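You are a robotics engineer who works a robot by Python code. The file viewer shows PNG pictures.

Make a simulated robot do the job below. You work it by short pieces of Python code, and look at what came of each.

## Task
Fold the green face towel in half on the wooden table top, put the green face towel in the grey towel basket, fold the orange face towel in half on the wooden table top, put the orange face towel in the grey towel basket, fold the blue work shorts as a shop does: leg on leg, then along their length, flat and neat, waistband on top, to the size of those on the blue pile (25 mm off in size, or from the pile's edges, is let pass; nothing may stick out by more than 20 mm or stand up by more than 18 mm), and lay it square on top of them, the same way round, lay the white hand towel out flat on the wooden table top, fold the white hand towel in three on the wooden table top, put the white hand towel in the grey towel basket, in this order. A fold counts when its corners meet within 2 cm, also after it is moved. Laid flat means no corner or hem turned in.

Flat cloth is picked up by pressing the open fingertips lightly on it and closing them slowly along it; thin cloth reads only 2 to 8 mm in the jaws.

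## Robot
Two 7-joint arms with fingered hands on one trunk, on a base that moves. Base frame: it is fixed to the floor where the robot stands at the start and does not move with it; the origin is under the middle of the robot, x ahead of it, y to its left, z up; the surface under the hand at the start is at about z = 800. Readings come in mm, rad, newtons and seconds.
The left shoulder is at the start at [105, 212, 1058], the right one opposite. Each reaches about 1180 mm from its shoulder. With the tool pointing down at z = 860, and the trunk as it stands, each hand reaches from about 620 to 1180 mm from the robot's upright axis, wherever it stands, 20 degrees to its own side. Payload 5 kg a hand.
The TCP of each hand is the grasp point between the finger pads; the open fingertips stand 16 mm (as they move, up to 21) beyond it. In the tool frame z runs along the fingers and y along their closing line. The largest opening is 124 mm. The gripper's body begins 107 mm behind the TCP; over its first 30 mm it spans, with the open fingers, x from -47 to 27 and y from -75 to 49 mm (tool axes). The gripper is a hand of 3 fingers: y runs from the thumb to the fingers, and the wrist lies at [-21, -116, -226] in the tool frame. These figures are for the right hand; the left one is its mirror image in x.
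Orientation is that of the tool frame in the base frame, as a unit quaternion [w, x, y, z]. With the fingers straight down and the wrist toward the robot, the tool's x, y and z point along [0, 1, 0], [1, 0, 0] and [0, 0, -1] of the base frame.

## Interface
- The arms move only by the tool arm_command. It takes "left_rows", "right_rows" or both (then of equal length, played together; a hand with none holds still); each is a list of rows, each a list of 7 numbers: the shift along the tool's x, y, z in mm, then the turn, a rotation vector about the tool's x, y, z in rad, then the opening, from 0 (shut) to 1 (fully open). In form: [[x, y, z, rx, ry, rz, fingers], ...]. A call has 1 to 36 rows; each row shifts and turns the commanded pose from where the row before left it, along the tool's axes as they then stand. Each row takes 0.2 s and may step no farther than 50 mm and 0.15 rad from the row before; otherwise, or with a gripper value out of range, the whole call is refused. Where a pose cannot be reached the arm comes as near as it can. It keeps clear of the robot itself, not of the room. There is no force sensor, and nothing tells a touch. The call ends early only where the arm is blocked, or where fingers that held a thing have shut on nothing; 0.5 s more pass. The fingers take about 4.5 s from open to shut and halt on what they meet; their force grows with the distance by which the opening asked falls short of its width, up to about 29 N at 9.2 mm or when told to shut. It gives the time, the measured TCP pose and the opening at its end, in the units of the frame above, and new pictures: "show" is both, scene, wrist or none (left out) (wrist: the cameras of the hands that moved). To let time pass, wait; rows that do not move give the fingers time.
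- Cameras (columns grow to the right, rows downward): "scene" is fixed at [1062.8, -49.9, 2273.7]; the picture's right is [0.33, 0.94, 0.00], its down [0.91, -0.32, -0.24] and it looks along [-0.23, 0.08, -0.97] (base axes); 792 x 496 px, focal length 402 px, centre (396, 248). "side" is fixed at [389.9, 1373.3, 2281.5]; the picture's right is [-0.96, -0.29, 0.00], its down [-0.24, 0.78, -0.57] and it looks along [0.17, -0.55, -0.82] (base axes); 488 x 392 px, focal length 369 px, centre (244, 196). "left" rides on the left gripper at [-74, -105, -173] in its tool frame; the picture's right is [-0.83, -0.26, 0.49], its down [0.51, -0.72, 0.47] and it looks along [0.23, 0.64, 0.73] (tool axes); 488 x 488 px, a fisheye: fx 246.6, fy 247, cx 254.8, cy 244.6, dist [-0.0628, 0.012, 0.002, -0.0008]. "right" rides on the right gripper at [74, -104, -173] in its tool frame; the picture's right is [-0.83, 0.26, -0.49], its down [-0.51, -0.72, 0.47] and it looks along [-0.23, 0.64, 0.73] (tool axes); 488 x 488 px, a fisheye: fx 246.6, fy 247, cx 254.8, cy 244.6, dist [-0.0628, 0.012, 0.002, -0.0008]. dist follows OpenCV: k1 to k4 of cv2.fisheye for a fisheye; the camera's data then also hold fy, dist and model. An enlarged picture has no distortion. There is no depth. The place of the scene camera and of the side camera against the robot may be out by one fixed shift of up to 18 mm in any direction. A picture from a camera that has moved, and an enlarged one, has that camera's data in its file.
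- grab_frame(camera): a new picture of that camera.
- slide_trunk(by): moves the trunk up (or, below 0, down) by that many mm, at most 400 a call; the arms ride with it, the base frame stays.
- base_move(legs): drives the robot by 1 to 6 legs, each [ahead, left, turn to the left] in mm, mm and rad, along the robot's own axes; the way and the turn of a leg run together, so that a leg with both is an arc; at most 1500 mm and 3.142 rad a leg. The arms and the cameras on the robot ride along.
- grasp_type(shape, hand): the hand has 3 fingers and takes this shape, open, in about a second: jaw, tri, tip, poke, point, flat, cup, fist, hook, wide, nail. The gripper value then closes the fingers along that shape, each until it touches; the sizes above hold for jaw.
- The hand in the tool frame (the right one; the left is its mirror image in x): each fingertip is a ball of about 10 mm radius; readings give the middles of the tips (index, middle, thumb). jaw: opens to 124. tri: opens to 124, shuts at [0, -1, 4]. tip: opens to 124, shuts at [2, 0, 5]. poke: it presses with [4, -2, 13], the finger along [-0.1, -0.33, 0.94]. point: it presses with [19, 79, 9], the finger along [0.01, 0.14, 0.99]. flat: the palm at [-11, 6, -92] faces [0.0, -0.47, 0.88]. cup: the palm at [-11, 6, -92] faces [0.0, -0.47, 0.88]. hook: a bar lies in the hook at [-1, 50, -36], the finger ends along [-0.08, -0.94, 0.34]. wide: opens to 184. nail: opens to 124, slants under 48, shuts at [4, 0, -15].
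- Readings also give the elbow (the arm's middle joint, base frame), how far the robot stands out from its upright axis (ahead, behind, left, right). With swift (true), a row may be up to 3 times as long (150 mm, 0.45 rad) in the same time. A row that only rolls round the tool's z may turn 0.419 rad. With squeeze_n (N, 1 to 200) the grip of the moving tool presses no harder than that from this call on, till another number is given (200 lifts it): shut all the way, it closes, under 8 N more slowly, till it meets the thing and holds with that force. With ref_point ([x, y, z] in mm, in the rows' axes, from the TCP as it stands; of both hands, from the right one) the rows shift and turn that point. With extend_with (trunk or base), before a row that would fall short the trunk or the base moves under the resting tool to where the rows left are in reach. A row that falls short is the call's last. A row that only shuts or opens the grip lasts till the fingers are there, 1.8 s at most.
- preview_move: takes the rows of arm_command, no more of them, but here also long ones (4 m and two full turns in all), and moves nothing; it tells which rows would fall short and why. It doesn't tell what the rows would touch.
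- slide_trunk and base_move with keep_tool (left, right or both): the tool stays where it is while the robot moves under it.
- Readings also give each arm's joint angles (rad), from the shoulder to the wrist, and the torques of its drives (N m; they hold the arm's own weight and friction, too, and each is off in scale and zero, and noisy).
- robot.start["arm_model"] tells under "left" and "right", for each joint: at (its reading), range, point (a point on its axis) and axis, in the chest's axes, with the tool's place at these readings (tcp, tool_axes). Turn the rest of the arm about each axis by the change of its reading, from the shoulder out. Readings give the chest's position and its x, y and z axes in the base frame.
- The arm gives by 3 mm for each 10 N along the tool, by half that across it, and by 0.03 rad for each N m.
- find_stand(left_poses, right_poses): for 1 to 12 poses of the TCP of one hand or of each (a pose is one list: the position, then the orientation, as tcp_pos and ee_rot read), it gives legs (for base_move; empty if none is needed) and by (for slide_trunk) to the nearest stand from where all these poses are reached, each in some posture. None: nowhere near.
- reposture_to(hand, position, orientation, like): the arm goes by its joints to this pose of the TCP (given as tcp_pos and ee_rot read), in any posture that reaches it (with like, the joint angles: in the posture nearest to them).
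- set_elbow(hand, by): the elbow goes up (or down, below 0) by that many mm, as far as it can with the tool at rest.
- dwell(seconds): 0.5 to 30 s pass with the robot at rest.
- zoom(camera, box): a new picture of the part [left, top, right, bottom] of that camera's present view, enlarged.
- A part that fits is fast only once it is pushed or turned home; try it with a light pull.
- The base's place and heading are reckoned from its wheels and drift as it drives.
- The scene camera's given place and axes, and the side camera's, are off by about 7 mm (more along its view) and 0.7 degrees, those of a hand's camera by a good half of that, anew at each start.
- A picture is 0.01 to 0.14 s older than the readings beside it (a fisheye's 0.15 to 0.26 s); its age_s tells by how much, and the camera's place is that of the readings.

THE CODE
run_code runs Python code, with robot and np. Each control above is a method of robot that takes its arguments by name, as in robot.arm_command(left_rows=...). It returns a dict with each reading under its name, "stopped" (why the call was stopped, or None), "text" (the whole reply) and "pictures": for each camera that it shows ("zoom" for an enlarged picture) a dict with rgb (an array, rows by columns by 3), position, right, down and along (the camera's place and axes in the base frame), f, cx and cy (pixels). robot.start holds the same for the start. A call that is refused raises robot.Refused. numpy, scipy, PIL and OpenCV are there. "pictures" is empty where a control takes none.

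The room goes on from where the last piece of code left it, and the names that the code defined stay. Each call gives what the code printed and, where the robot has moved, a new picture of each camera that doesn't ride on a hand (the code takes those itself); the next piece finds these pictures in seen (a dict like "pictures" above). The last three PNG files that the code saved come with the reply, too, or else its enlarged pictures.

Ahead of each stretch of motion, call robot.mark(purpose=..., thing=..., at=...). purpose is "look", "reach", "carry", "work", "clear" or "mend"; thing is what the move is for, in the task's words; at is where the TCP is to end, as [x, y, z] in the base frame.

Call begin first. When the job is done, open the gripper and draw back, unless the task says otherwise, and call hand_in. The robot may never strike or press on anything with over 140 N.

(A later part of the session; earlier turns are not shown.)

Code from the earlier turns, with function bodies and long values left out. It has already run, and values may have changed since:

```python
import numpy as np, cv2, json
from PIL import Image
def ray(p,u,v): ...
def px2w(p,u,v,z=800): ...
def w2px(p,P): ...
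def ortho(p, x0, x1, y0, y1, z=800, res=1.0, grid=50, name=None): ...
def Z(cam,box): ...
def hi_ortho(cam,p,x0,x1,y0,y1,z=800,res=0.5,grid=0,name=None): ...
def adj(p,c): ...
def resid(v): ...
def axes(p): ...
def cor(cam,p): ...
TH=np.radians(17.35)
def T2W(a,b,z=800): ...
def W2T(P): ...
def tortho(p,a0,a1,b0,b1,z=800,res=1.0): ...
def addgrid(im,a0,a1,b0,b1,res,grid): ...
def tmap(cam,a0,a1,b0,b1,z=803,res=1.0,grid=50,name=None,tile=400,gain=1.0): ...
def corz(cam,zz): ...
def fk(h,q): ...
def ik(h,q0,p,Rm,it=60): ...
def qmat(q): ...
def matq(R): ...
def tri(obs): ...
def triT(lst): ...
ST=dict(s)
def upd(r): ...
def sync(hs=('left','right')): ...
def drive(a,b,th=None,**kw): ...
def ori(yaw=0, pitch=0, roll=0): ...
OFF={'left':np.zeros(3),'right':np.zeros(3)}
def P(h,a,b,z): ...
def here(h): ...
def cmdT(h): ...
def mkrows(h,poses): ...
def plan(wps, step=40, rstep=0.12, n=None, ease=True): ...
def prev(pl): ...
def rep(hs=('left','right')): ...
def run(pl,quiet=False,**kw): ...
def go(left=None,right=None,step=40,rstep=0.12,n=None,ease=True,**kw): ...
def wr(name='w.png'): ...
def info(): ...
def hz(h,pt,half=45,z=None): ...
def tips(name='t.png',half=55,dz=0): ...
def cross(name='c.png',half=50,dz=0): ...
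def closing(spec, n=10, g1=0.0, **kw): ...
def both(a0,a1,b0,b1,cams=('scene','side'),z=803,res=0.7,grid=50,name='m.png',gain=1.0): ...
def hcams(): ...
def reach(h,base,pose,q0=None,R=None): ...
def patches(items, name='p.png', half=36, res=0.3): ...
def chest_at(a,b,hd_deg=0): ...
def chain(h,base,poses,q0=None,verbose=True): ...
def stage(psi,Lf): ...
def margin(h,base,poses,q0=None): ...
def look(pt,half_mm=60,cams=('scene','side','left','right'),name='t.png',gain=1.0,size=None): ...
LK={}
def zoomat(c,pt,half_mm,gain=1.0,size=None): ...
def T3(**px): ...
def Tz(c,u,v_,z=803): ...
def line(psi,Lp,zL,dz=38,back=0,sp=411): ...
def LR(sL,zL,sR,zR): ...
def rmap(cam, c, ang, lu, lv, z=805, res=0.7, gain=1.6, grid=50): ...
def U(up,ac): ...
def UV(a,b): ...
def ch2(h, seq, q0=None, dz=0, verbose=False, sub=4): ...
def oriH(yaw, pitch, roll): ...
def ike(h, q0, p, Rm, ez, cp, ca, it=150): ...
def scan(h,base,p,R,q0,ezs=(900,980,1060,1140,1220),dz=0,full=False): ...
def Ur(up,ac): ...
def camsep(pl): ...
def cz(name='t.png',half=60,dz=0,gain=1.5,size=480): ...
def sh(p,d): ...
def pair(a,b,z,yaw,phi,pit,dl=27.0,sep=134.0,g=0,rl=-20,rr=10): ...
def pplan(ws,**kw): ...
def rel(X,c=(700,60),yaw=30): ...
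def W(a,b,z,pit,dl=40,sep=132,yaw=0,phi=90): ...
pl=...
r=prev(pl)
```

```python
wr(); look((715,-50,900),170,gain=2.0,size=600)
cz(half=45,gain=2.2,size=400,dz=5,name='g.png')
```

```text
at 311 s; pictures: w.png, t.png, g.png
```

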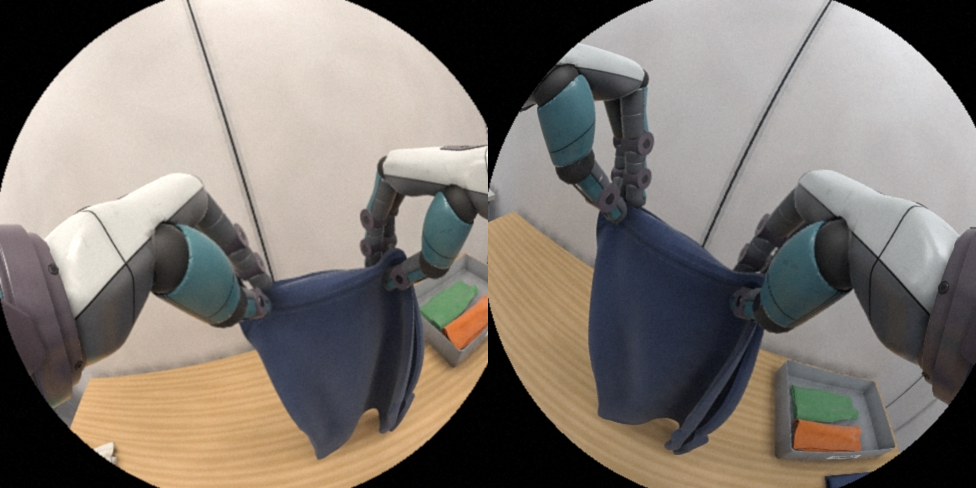

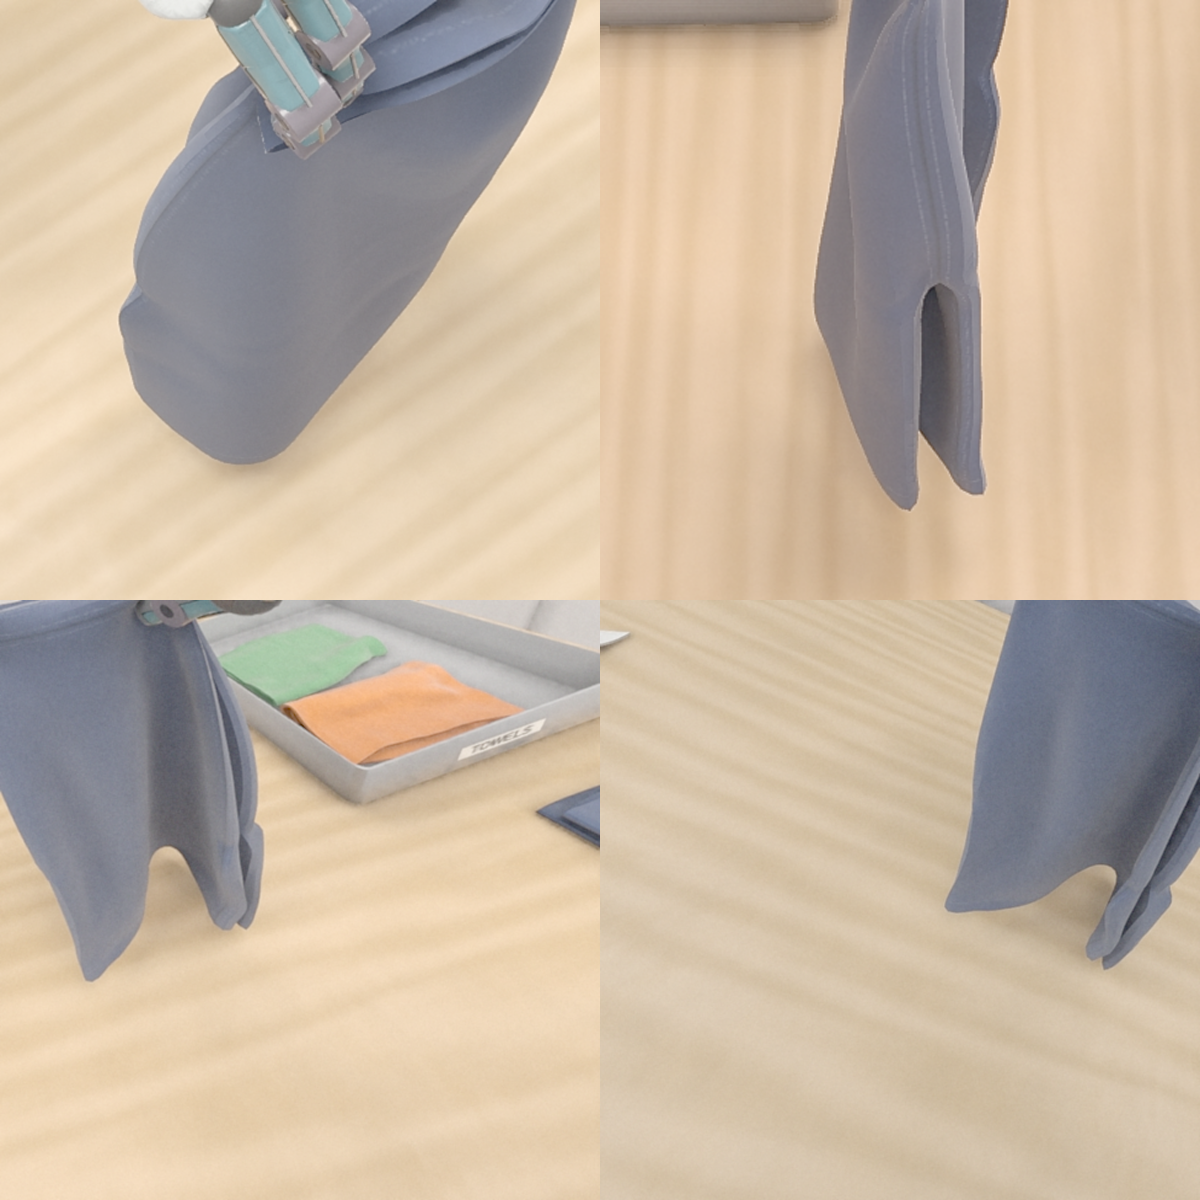

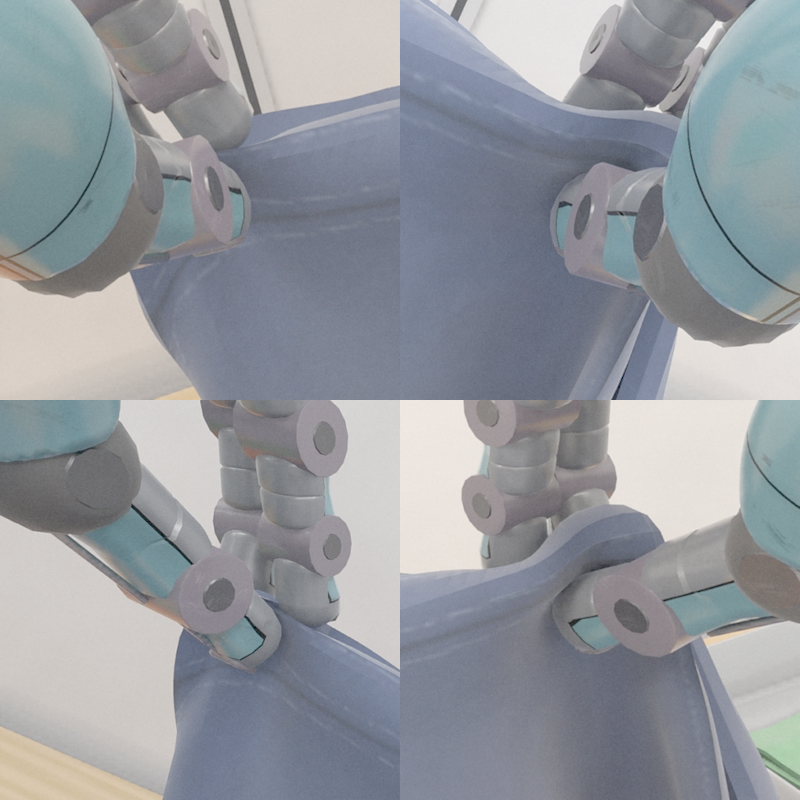

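```python
pl=pplan([W(716,15,1258,30,32,132.5),W(708,65,1240,29,36,131.5),W(680,105,1222,28,36,131.5),W(630,112,1200,26,34,132)],step=20)
print(camsep(pl)); r=prev(pl)
if 'every row is in reach' in r['text']:
    robot.mark(purpose='work',thing='blue work shorts (lay the legs to fold along their length)',at=T2W(630,46,1183).tolist())
    run(pl); info()
    wr(); both(520,880,-200,220,cams=('scene','side'),z=803,res=0.6,gain=1.8)
```

```text
[87, 88, 88, 88, 89, 89, 89, 89, 89, 89, 89, 89, 89]
13 rows: every row is in reach
left fingertips at the last pose, as now bent (base frame): [[556.0, 337.0, 1220.0], [553.0, 361.0, 1213.0], [537.0, 341.0, 1209.0]]
right fingertips at the last pose, as now bent (base frame): [[591.0, 227.0, 1192.0], [599.0, 204.0, 1189.0], [572.0, 211.0, 1183.0]]
t 314.1
left at [ 629.38  177.03 1218.  ] cmd [ 630.  178. 1217.] w 0.0 q [-0.6   2.05  1.79  1.74  1.36 -0.96  0.79]
right at [ 629.09   45.83 1183.6 ] cmd [ 630.   46. 1183.] w 9.5 q [ 2.53  0.3  -1.36  1.65  0.84 -1.44  1.38]
left dz 1.0 at [ 629.38  177.03 1218.  ] w 0.0 tips [[-8.4, 9.0, 6.5], [15.8, 8.8, 4.9], [0.5, -11.9, 5.0]] tau [33.19, 7.4, 18.18, -6.38, -0.57, 2.62]
right dz 0.6 at [ 629.09   45.83 1183.6 ] w 9.5 tips [[9.4, 14.2, 5.4], [-16.2, 12.4, 4.5], [-0.3, -11.3, 1.5]] tau [42.85, 0.49, 17.34, -5.09, -1.85, 0.63]
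at 315 s; pictures: scene, side, w.png, m.png
```

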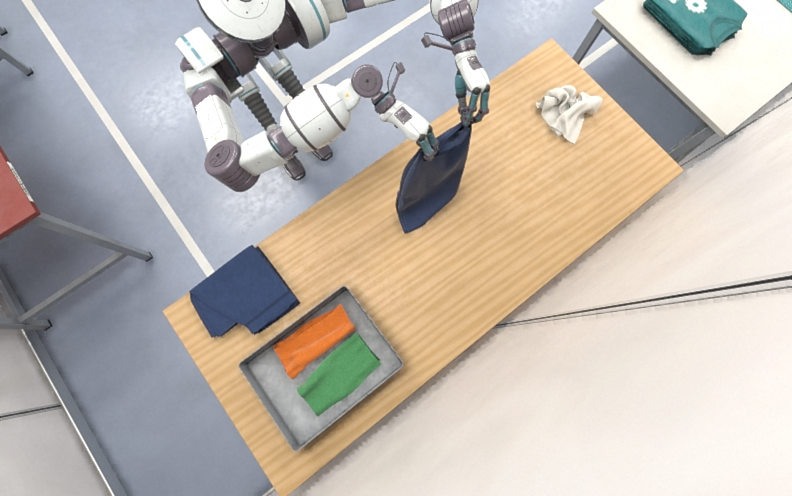

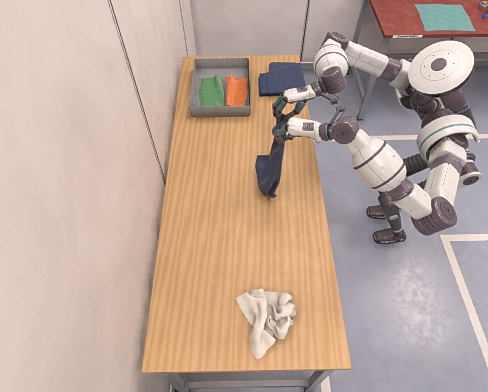

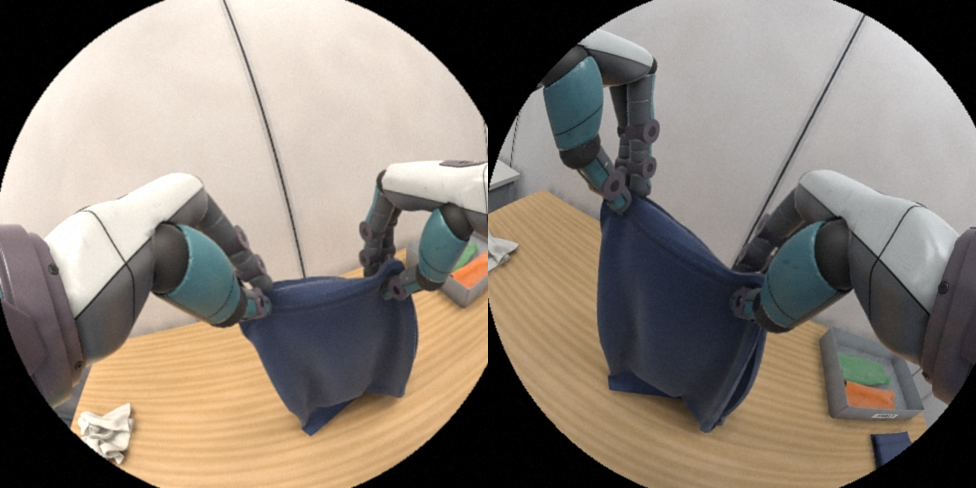

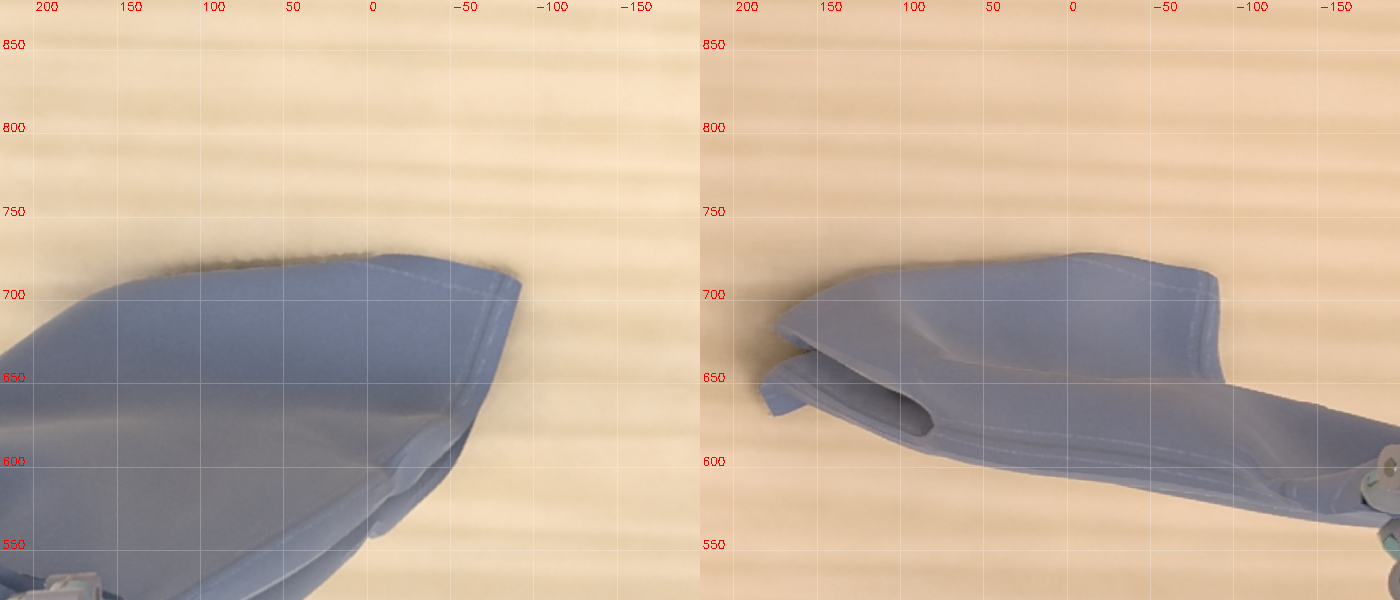

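```python
pl=pplan([W(555,98,1197,24,32,132.5),W(480,88,1182,21,29,133)],step=16)
print(camsep(pl)); r=prev(pl)
if 'every row is in reach' in r['text']:
    run(pl); info()
    wr(); both(400,760,-180,240,cams=('scene','side'),z=803,res=0.6,gain=1.8)
```

```text
[89, 89, 89, 89, 88, 88, 88, 88, 88, 88, 88, 88, 88]
13 rows: every row is in reach
left fingertips at the last pose, as now bent (base frame): [[420.0, 269.0, 1198.0], [416.0, 292.0, 1192.0], [400.0, 273.0, 1189.0]]
right fingertips at the last pose, as now bent (base frame): [[455.0, 159.0, 1175.0], [463.0, 136.0, 1172.0], [435.0, 143.0, 1168.0]]
t 318.8
left at [ 479.59  153.64 1197.3 ] cmd [ 480.   154.5 1196.5] w 0.0 q [-0.51  1.87  1.8   2.08  1.43 -1.13  0.97]
right at [ 479.1    21.45 1167.9 ] cmd [ 480.    21.5 1167.5] w 9.5 q [ 2.56  0.38 -1.28  1.98  1.   -1.68  1.55]
left dz 0.8 at [ 479.59  153.64 1197.3 ] w 0.0 tips [[-8.5, 8.2, 6.3], [15.8, 8.8, 4.9], [0.5, -11.9, 5.0]] tau [23.29, 9.63, 15.33, -9.44, -0.83, 2.27]
right dz 0.4 at [ 479.1    21.45 1167.9 ] w 9.5 tips [[9.4, 14.2, 5.4], [-16.2, 12.4, 4.5], [-0.3, -11.3, 1.5]] tau [37.8, 0.96, 15.99, -7.57, -1.89, 0.24]
at 319 s; pictures: scene, side, w.png, m.png
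```

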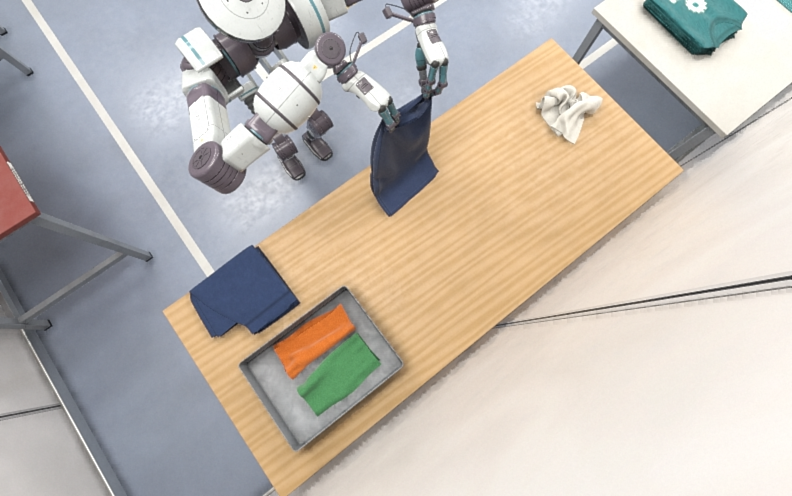

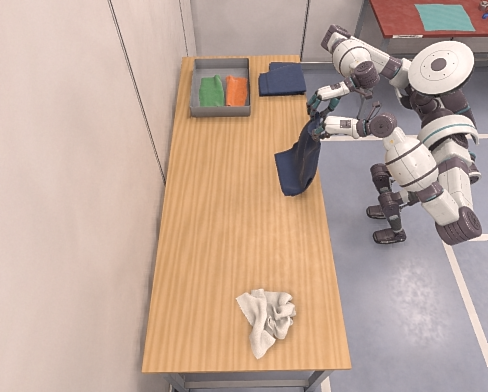

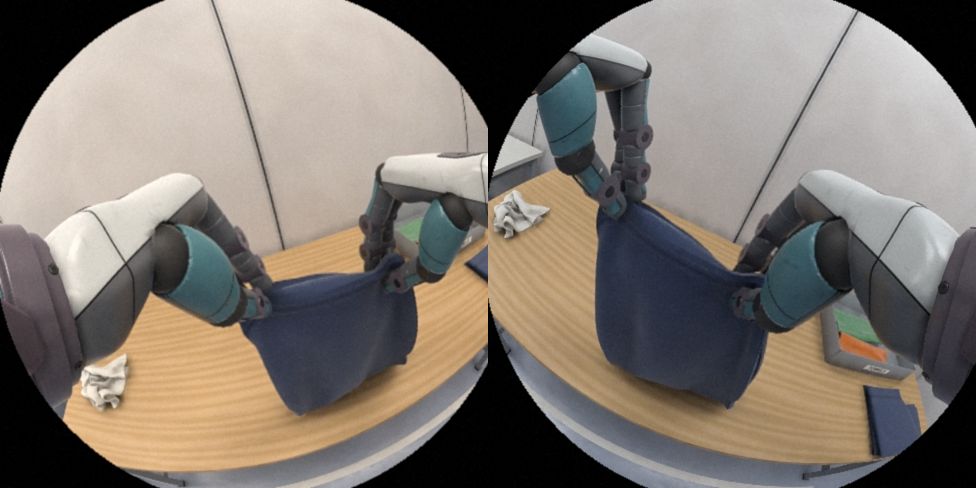

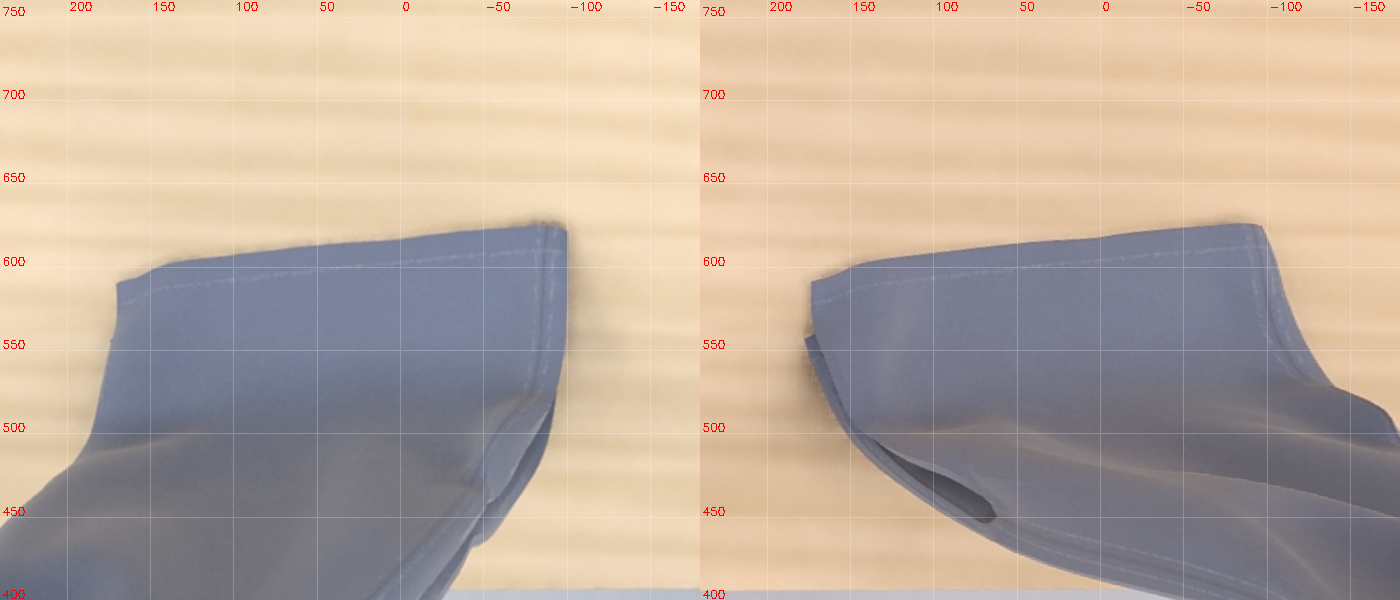

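```python
pl=pplan([W(440,88,1176,20,19,135),W(422,88,1120,18,20,135),W(425,88,1050,15,22,134.5,phi=88),W(500,88,972,11,24,134,phi=68)],step=20)
print(camsep(pl)); r=prev(pl)
if 'every row is in reach' in r['text']:
    robot.mark(purpose='work',thing='blue work shorts (fold along their length, waistband on top)',at=T2W(580,21,830).tolist())
    run(pl); info(); print(W2T(ST['left_elbow']),W2T(ST['right_elbow']))
    wr(); both(300,680,-180,240,cams=('scene','side'),z=806,res=0.6,gain=1.8)
```

```text
[88, 88, 87, 87, 87, 87, 87, 88, 88, 87, 87, 87, 87, 87, 88, 88, 88, 88]
18 rows: every row is in reach
left fingertips at the last pose, as now bent (base frame): [[443.0, 277.0, 983.0], [438.0, 300.0, 976.0], [422.0, 281.0, 977.0]]
right fingertips at the last pose, as now bent (base frame): [[470.0, 164.0, 966.0], [477.0, 140.0, 963.0], [449.0, 147.0, 963.0]]
t 323.2
left at [504.06 154.16 984.3 ] cmd [504.5  155.   983.13] w 0.0 q [-0.77  1.83  1.65  2.14  1.26 -0.94  1.03]
right at [494.54  21.24 961.9 ] cmd [495.5   21.   960.87] w 9.5 q [ 2.33  0.41 -1.46  2.05  0.87 -1.56  1.67]
left dz 1.2 at [504.06 154.16 984.3 ] w 0.0 tips [[-8.5, 8.2, 6.3], [15.8, 8.8, 4.9], [0.5, -11.9, 5.0]] tau [24.68, 3.58, 18.41, -4.64, -0.8, 2.27]
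right dz 1.0 at [494.54  21.24 961.9 ] w 9.5 tips [[9.4, 14.2, 5.4], [-16.2, 12.4, 4.5], [-0.3, -11.3, 1.5]] tau [39.05, 0.47, 18.18, -1.75, -1.81, 0.15]
[  24.43  537.26 1085.  ] [ 333.69 -494.93 1112.1 ]
at 323 s; pictures: scene, side, w.png, m.png
```

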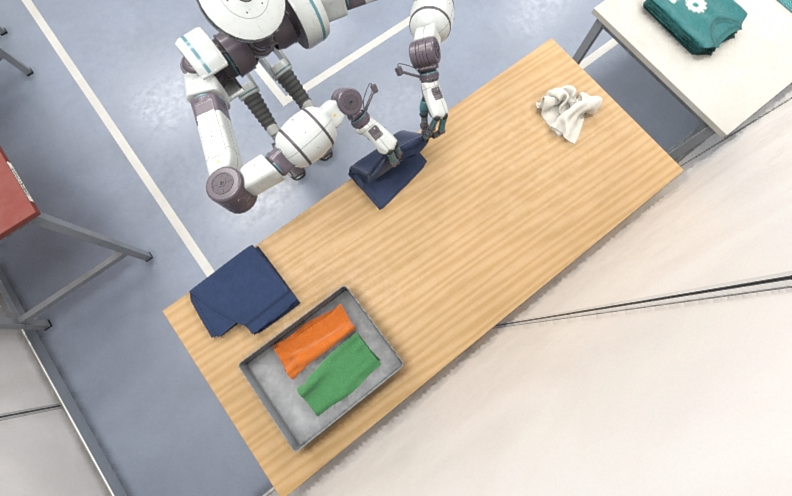

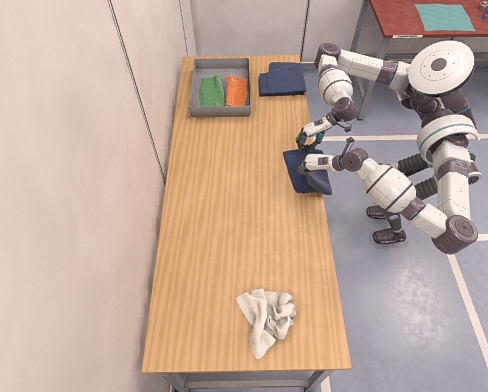

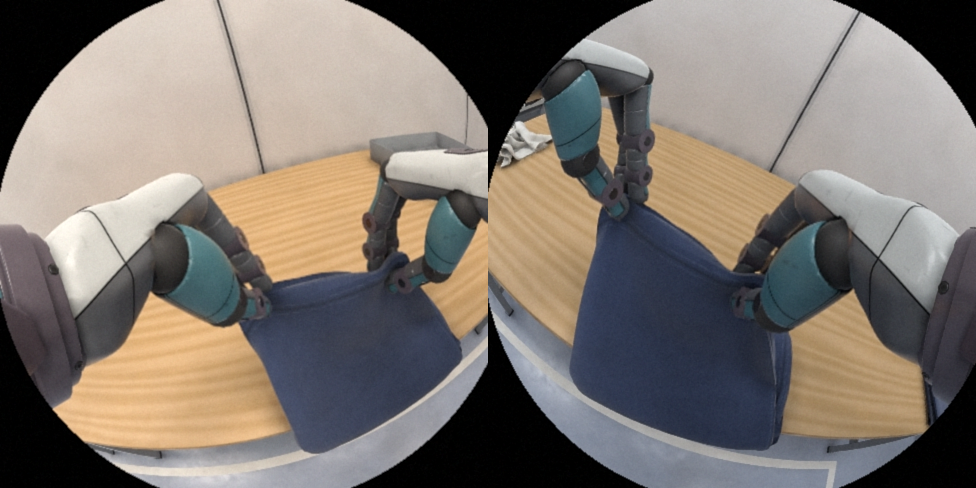

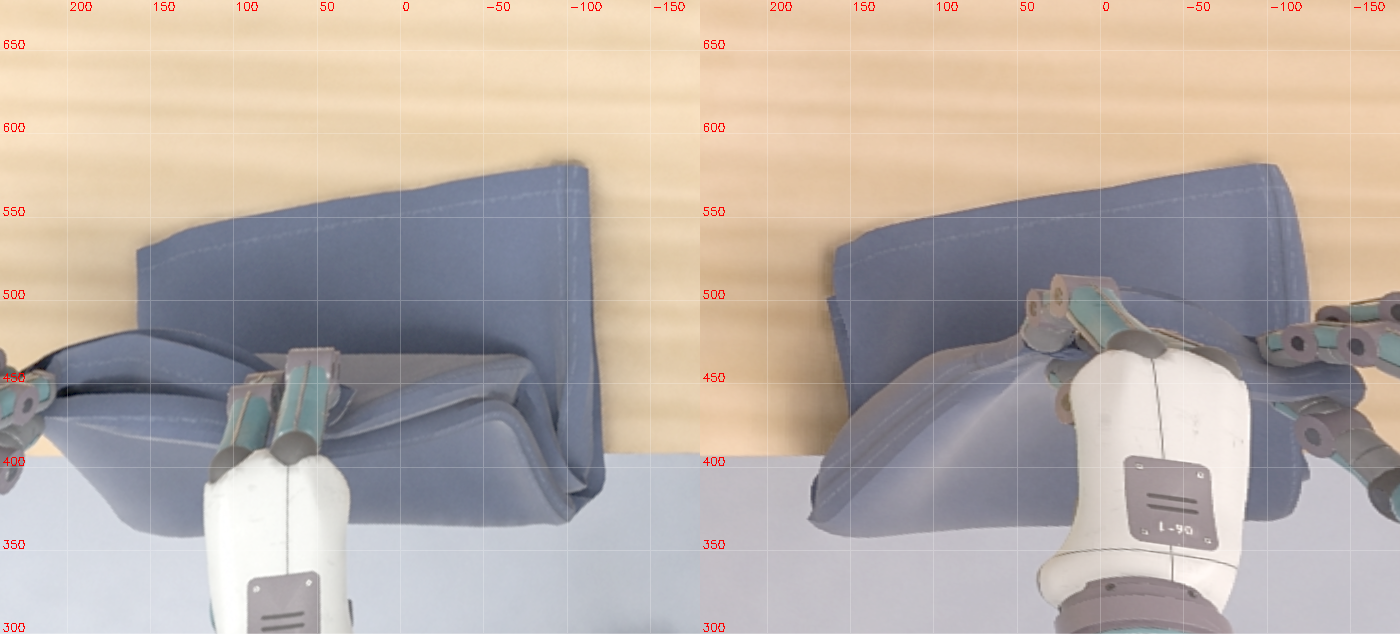

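```python
pl=pplan([W(562,97,892,7,24,134,yaw=3,phi=38),W(590,103,834,3,24,134,yaw=5,phi=0)],step=15)
print(camsep(pl)); r=prev(pl)
if 'every row is in reach' in r['text']:
    run(pl); info()
    wr(); both(300,680,-180,240,cams=('scene','side'),z=808,res=0.6,gain=1.8)
    Image.fromarray(np.hstack([rmap(c,(490,30),0,190,210,z=808,res=0.6,gain=1.8) for c in ('left','right')])).save('a.png')
```

```text
[88, 88, 88, 88, 88, 88, 88, 88, 88, 88, 88, 88, 88, 88, 88]
15 rows: every row is in reach
left fingertips at the last pose, as now bent (base frame): [[526.0, 321.0, 833.0], [519.0, 342.0, 826.0], [504.0, 322.0, 830.0]]
right fingertips at the last pose, as now bent (base frame): [[549.0, 205.0, 838.0], [558.0, 182.0, 834.0], [529.0, 187.0, 838.0]]
t 326.5
left at [595.8  170.13 835.3 ] cmd [596.11 170.79 834.  ] w 0.0 q [-0.81  1.99  1.38  1.89  1.18 -0.78  1.1 ]
right at [583.54  36.18 835.  ] cmd [583.89  35.21 834.  ] w 9.5 q [ 2.18  0.38 -1.53  1.77  0.88 -1.29  1.46]
left dz 1.3 at [595.8  170.13 835.3 ] w 0.0 tips [[-8.5, 8.2, 6.3], [15.8, 8.8, 4.9], [0.5, -11.9, 5.0]] tau [31.83, 2.08, 19.81, -3.13, -0.64, 2.12]
right dz 1.0 at [583.54  36.18 835.  ] w 9.5 tips [[9.4, 14.2, 5.4], [-16.2, 12.4, 4.5], [-0.3, -11.3, 1.5]] tau [43.05, -0.62, 18.86, 1.63, -1.34, 0.71]
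at 328 s; pictures: scene, side, w.png, m.png, a.png
```

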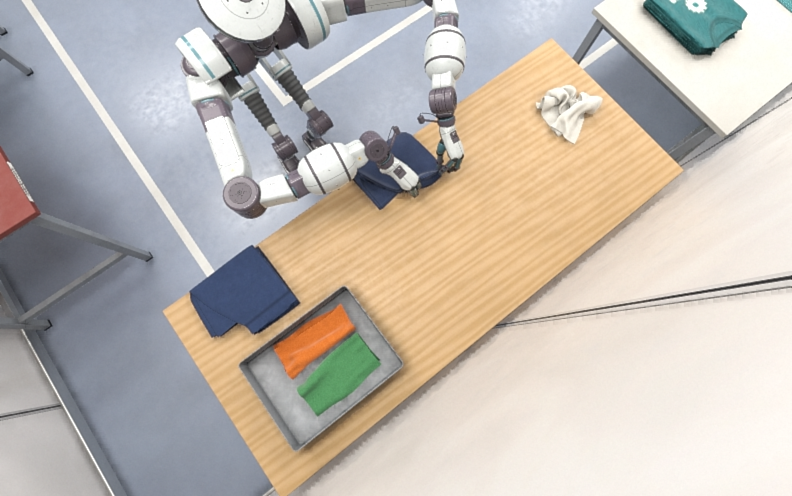

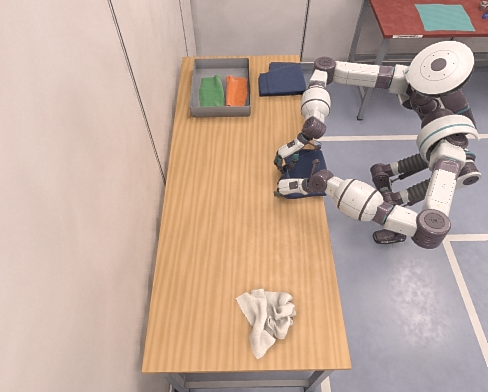

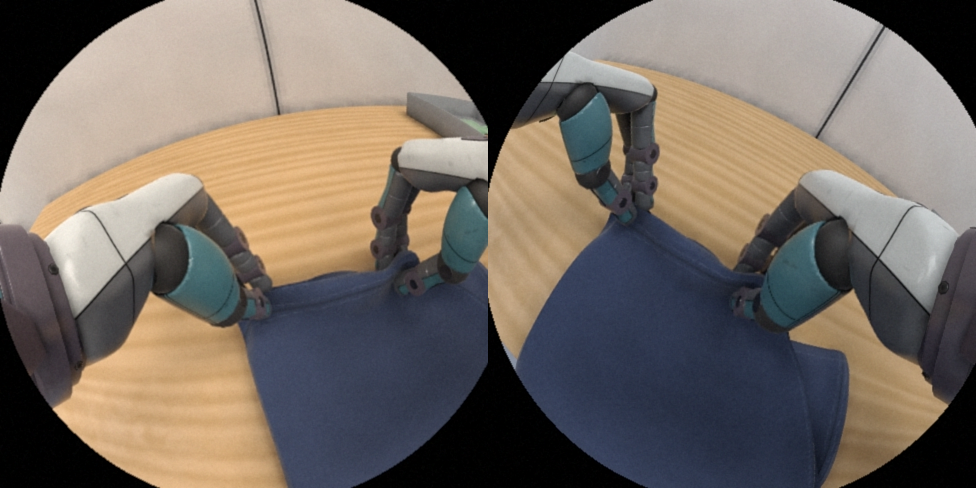

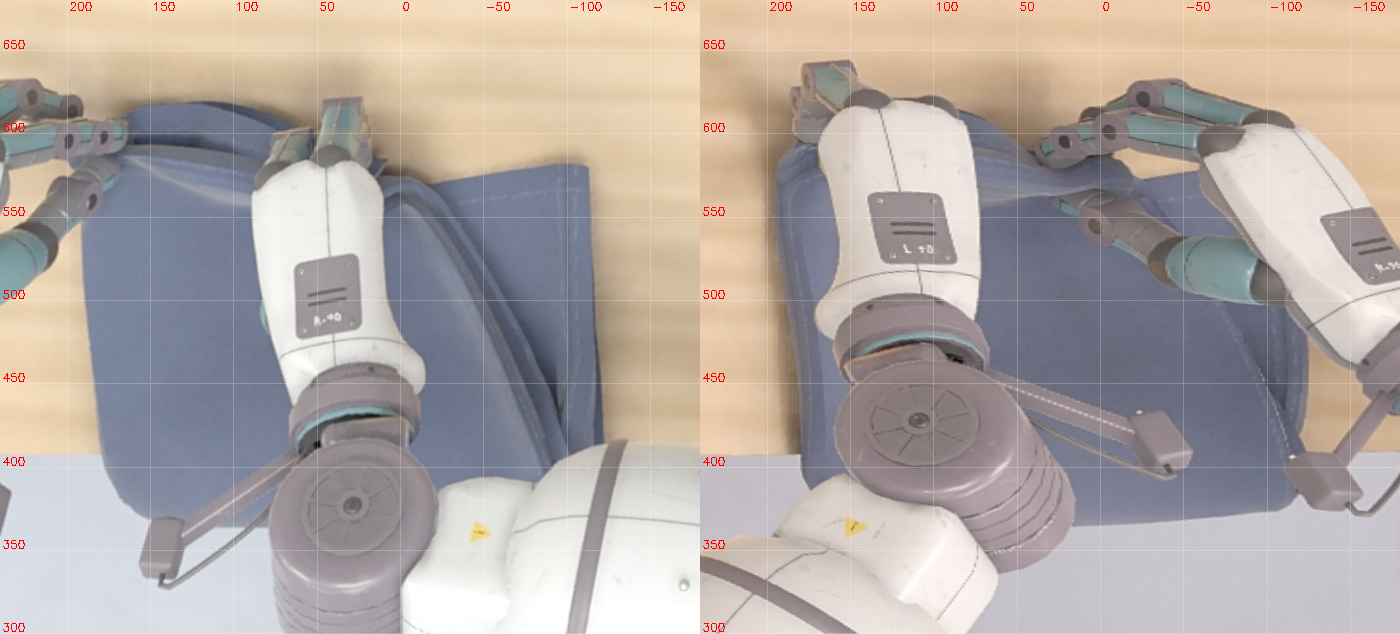

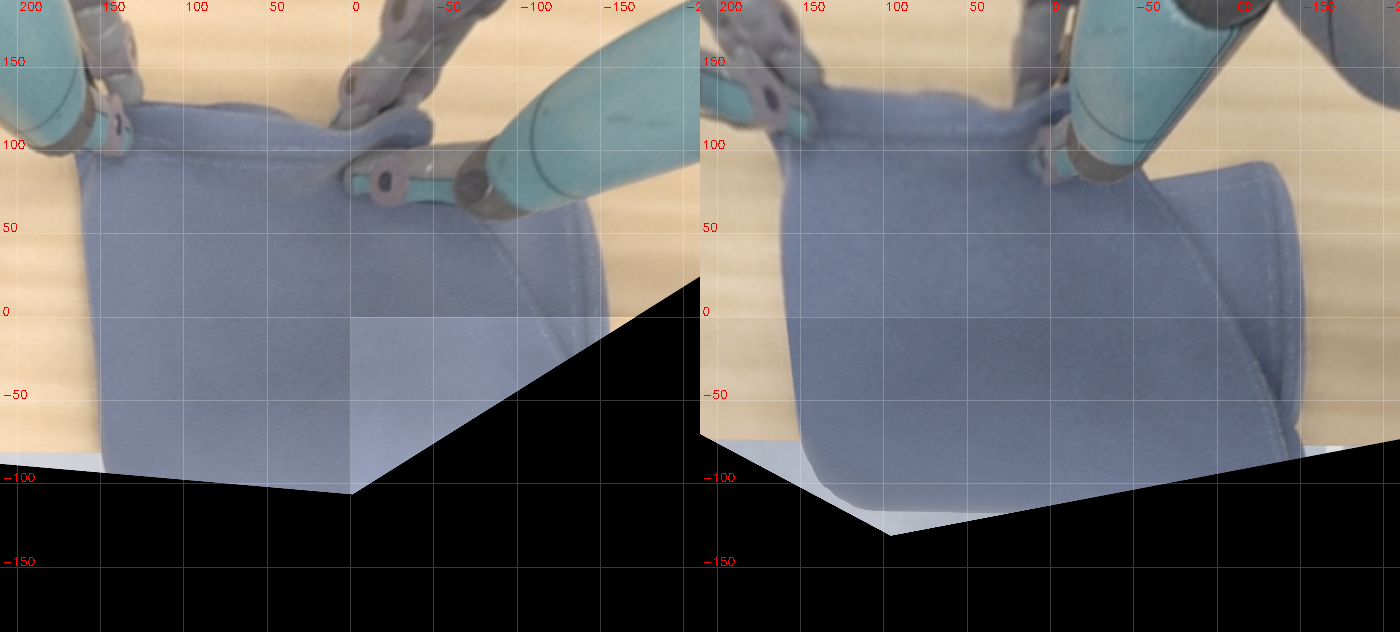

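```python
RL=ori(4,2,-20); RR=ori(4,3,10)
go(left=[(596,167,828,RL,0)],right=[(584,32,824,RR,0)],n=2,quiet=True)
pl={'left':[(P('left',596+50*g*0.6,167+2*g,828+4*g),RL,g*0.6) for g in np.linspace(0,0.56,13)[1:]],
    'right':[(P('right',584+60*g,32+4*g,824+3*g),RR,g) for g in np.linspace(0,0.56,13)[1:]]}
run(pl,quiet=True); info()
robot.mark(purpose='clear',thing='blue work shorts (folded)',at=T2W(560,-60,930).tolist())
go(left=[(606,172,870,RL,0.36),(570,215,935,ori(3,15,-8),0.42)],right=[(618,30,870,RR,0.56),(570,-75,935,ori(3,15,4),0.42)],step=30,quiet=True); info()
both(300,680,-180,240,cams=('scene','side'),z=808,res=0.6,gain=1.8)
Image.fromarray(np.hstack([rmap(c,(490,30),0,190,210,z=808,res=0.6,gain=1.8) for c in ('left','right')])).save('a.png'); wr()
```

```text
left dz 1.1 at [611.81 167.75 831.3 ] w 40.2 tips [[-7.7, 30.2, 4.8], [16.0, 30.2, 4.3], [0.4, -31.9, 4.0]] tau [32.66, 3.53, 19.32, -2.9, -0.47, 2.13]
right dz 1.3 at [617.12  35.33 827.  ] w 55.3 tips [[8.7, 39.3, 5.4], [-15.6, 40.2, 5.1], [0.2, -39.6, 4.1]] tau [43.84, -0.61, 18.34, -0.12, -1.3, 0.8]
left dz 1.8 at [569.07 213.69 936.8 ] w 50.7 tips [[-8.0, 35.1, 5.0], [15.5, 36.1, 4.9], [0.0, -36.2, 4.4]] tau [26.63, 6.38, 17.77, -4.93, -0.82, 1.81]
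right dz 1.4 at [568.46 -74.15 936.4 ] w 52.6 tips [[9.0, 35.8, 4.3], [-15.9, 35.1, 4.9], [0.3, -36.0, 3.0]] tau [39.0, -1.31, 18.7, -1.58, -1.45, 0.26]
at 337 s; pictures: scene, side, m.png, a.png, w.png
```

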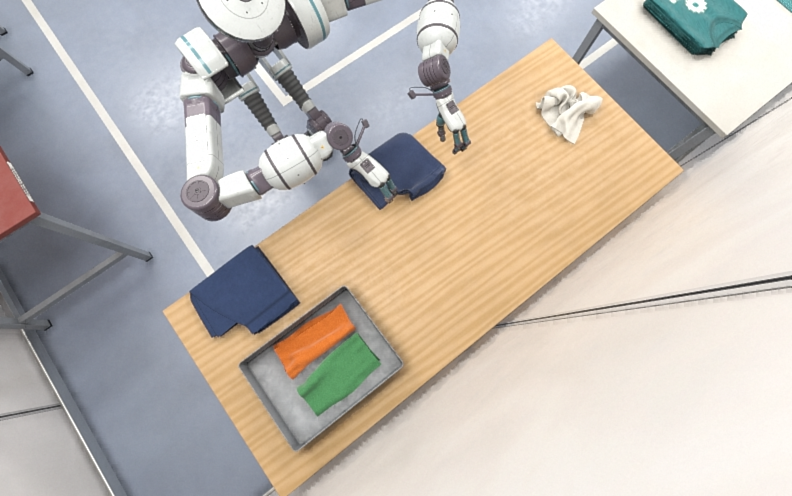

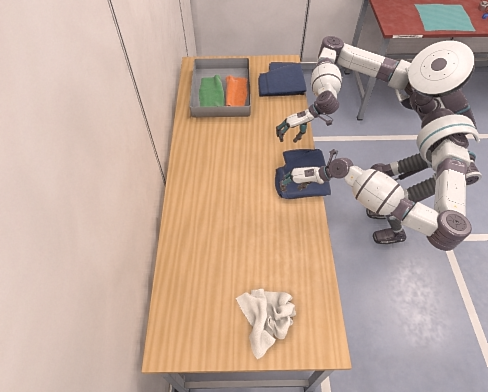

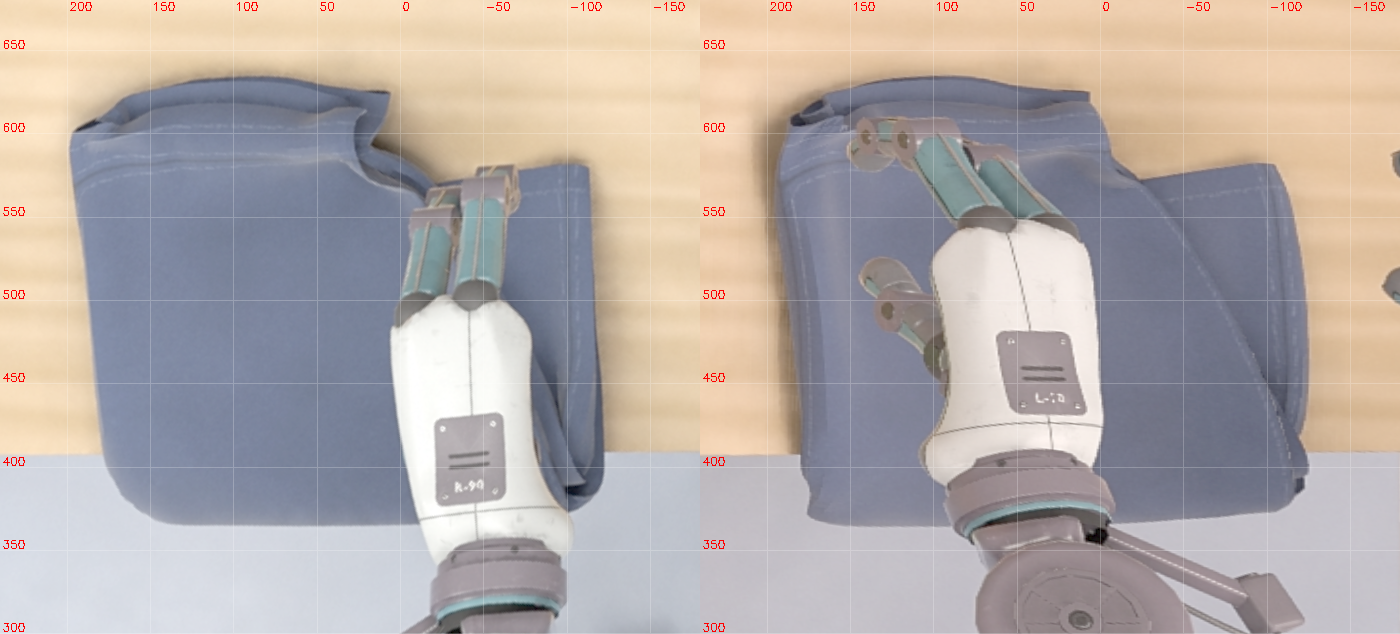

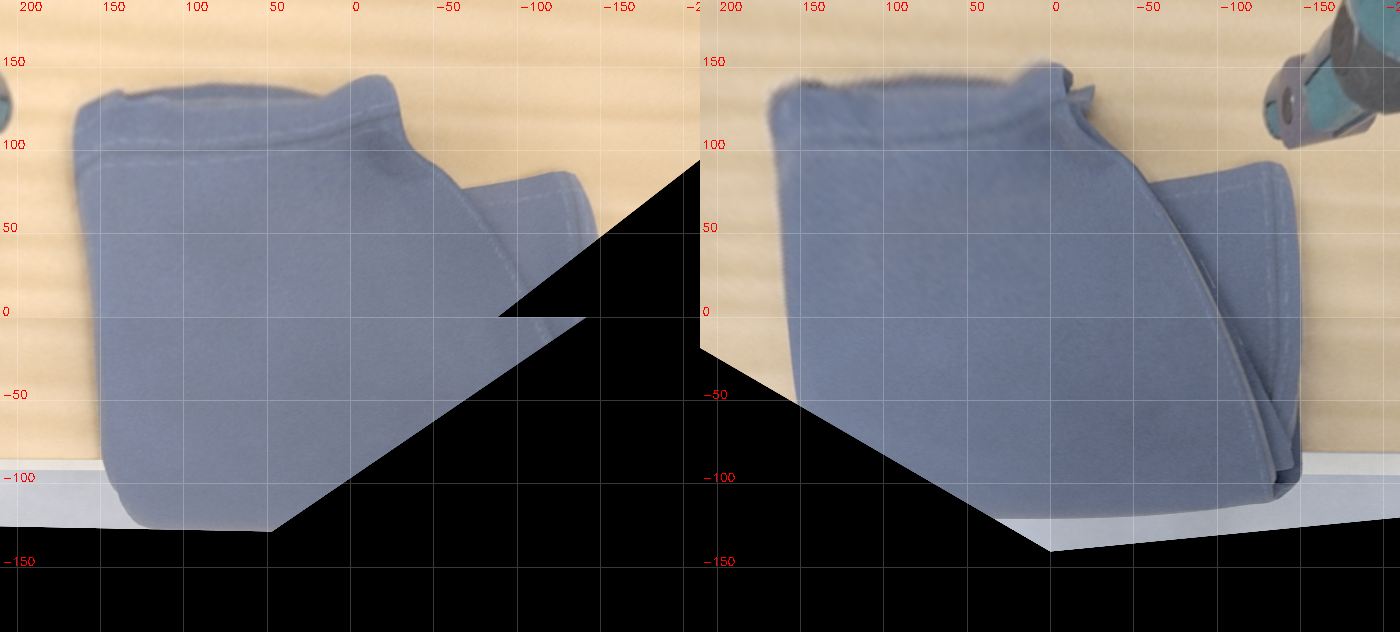

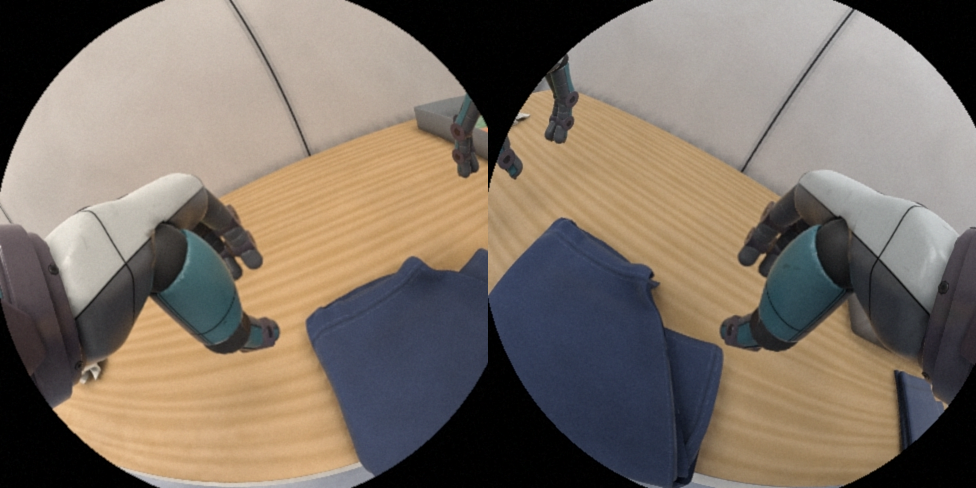

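```python
look((595,20,815),50,gain=2.2,size=520,name='a.png'); LKa=dict(LK)
look((380,150,800),70,gain=2.2,size=520,name='b.png'); LKb=dict(LK)
look((385,-100,805),60,gain=2.2,size=520,name='c.png'); LKc=dict(LK)
```

```text
at 337 s; pictures: a.png, b.png, c.png
```

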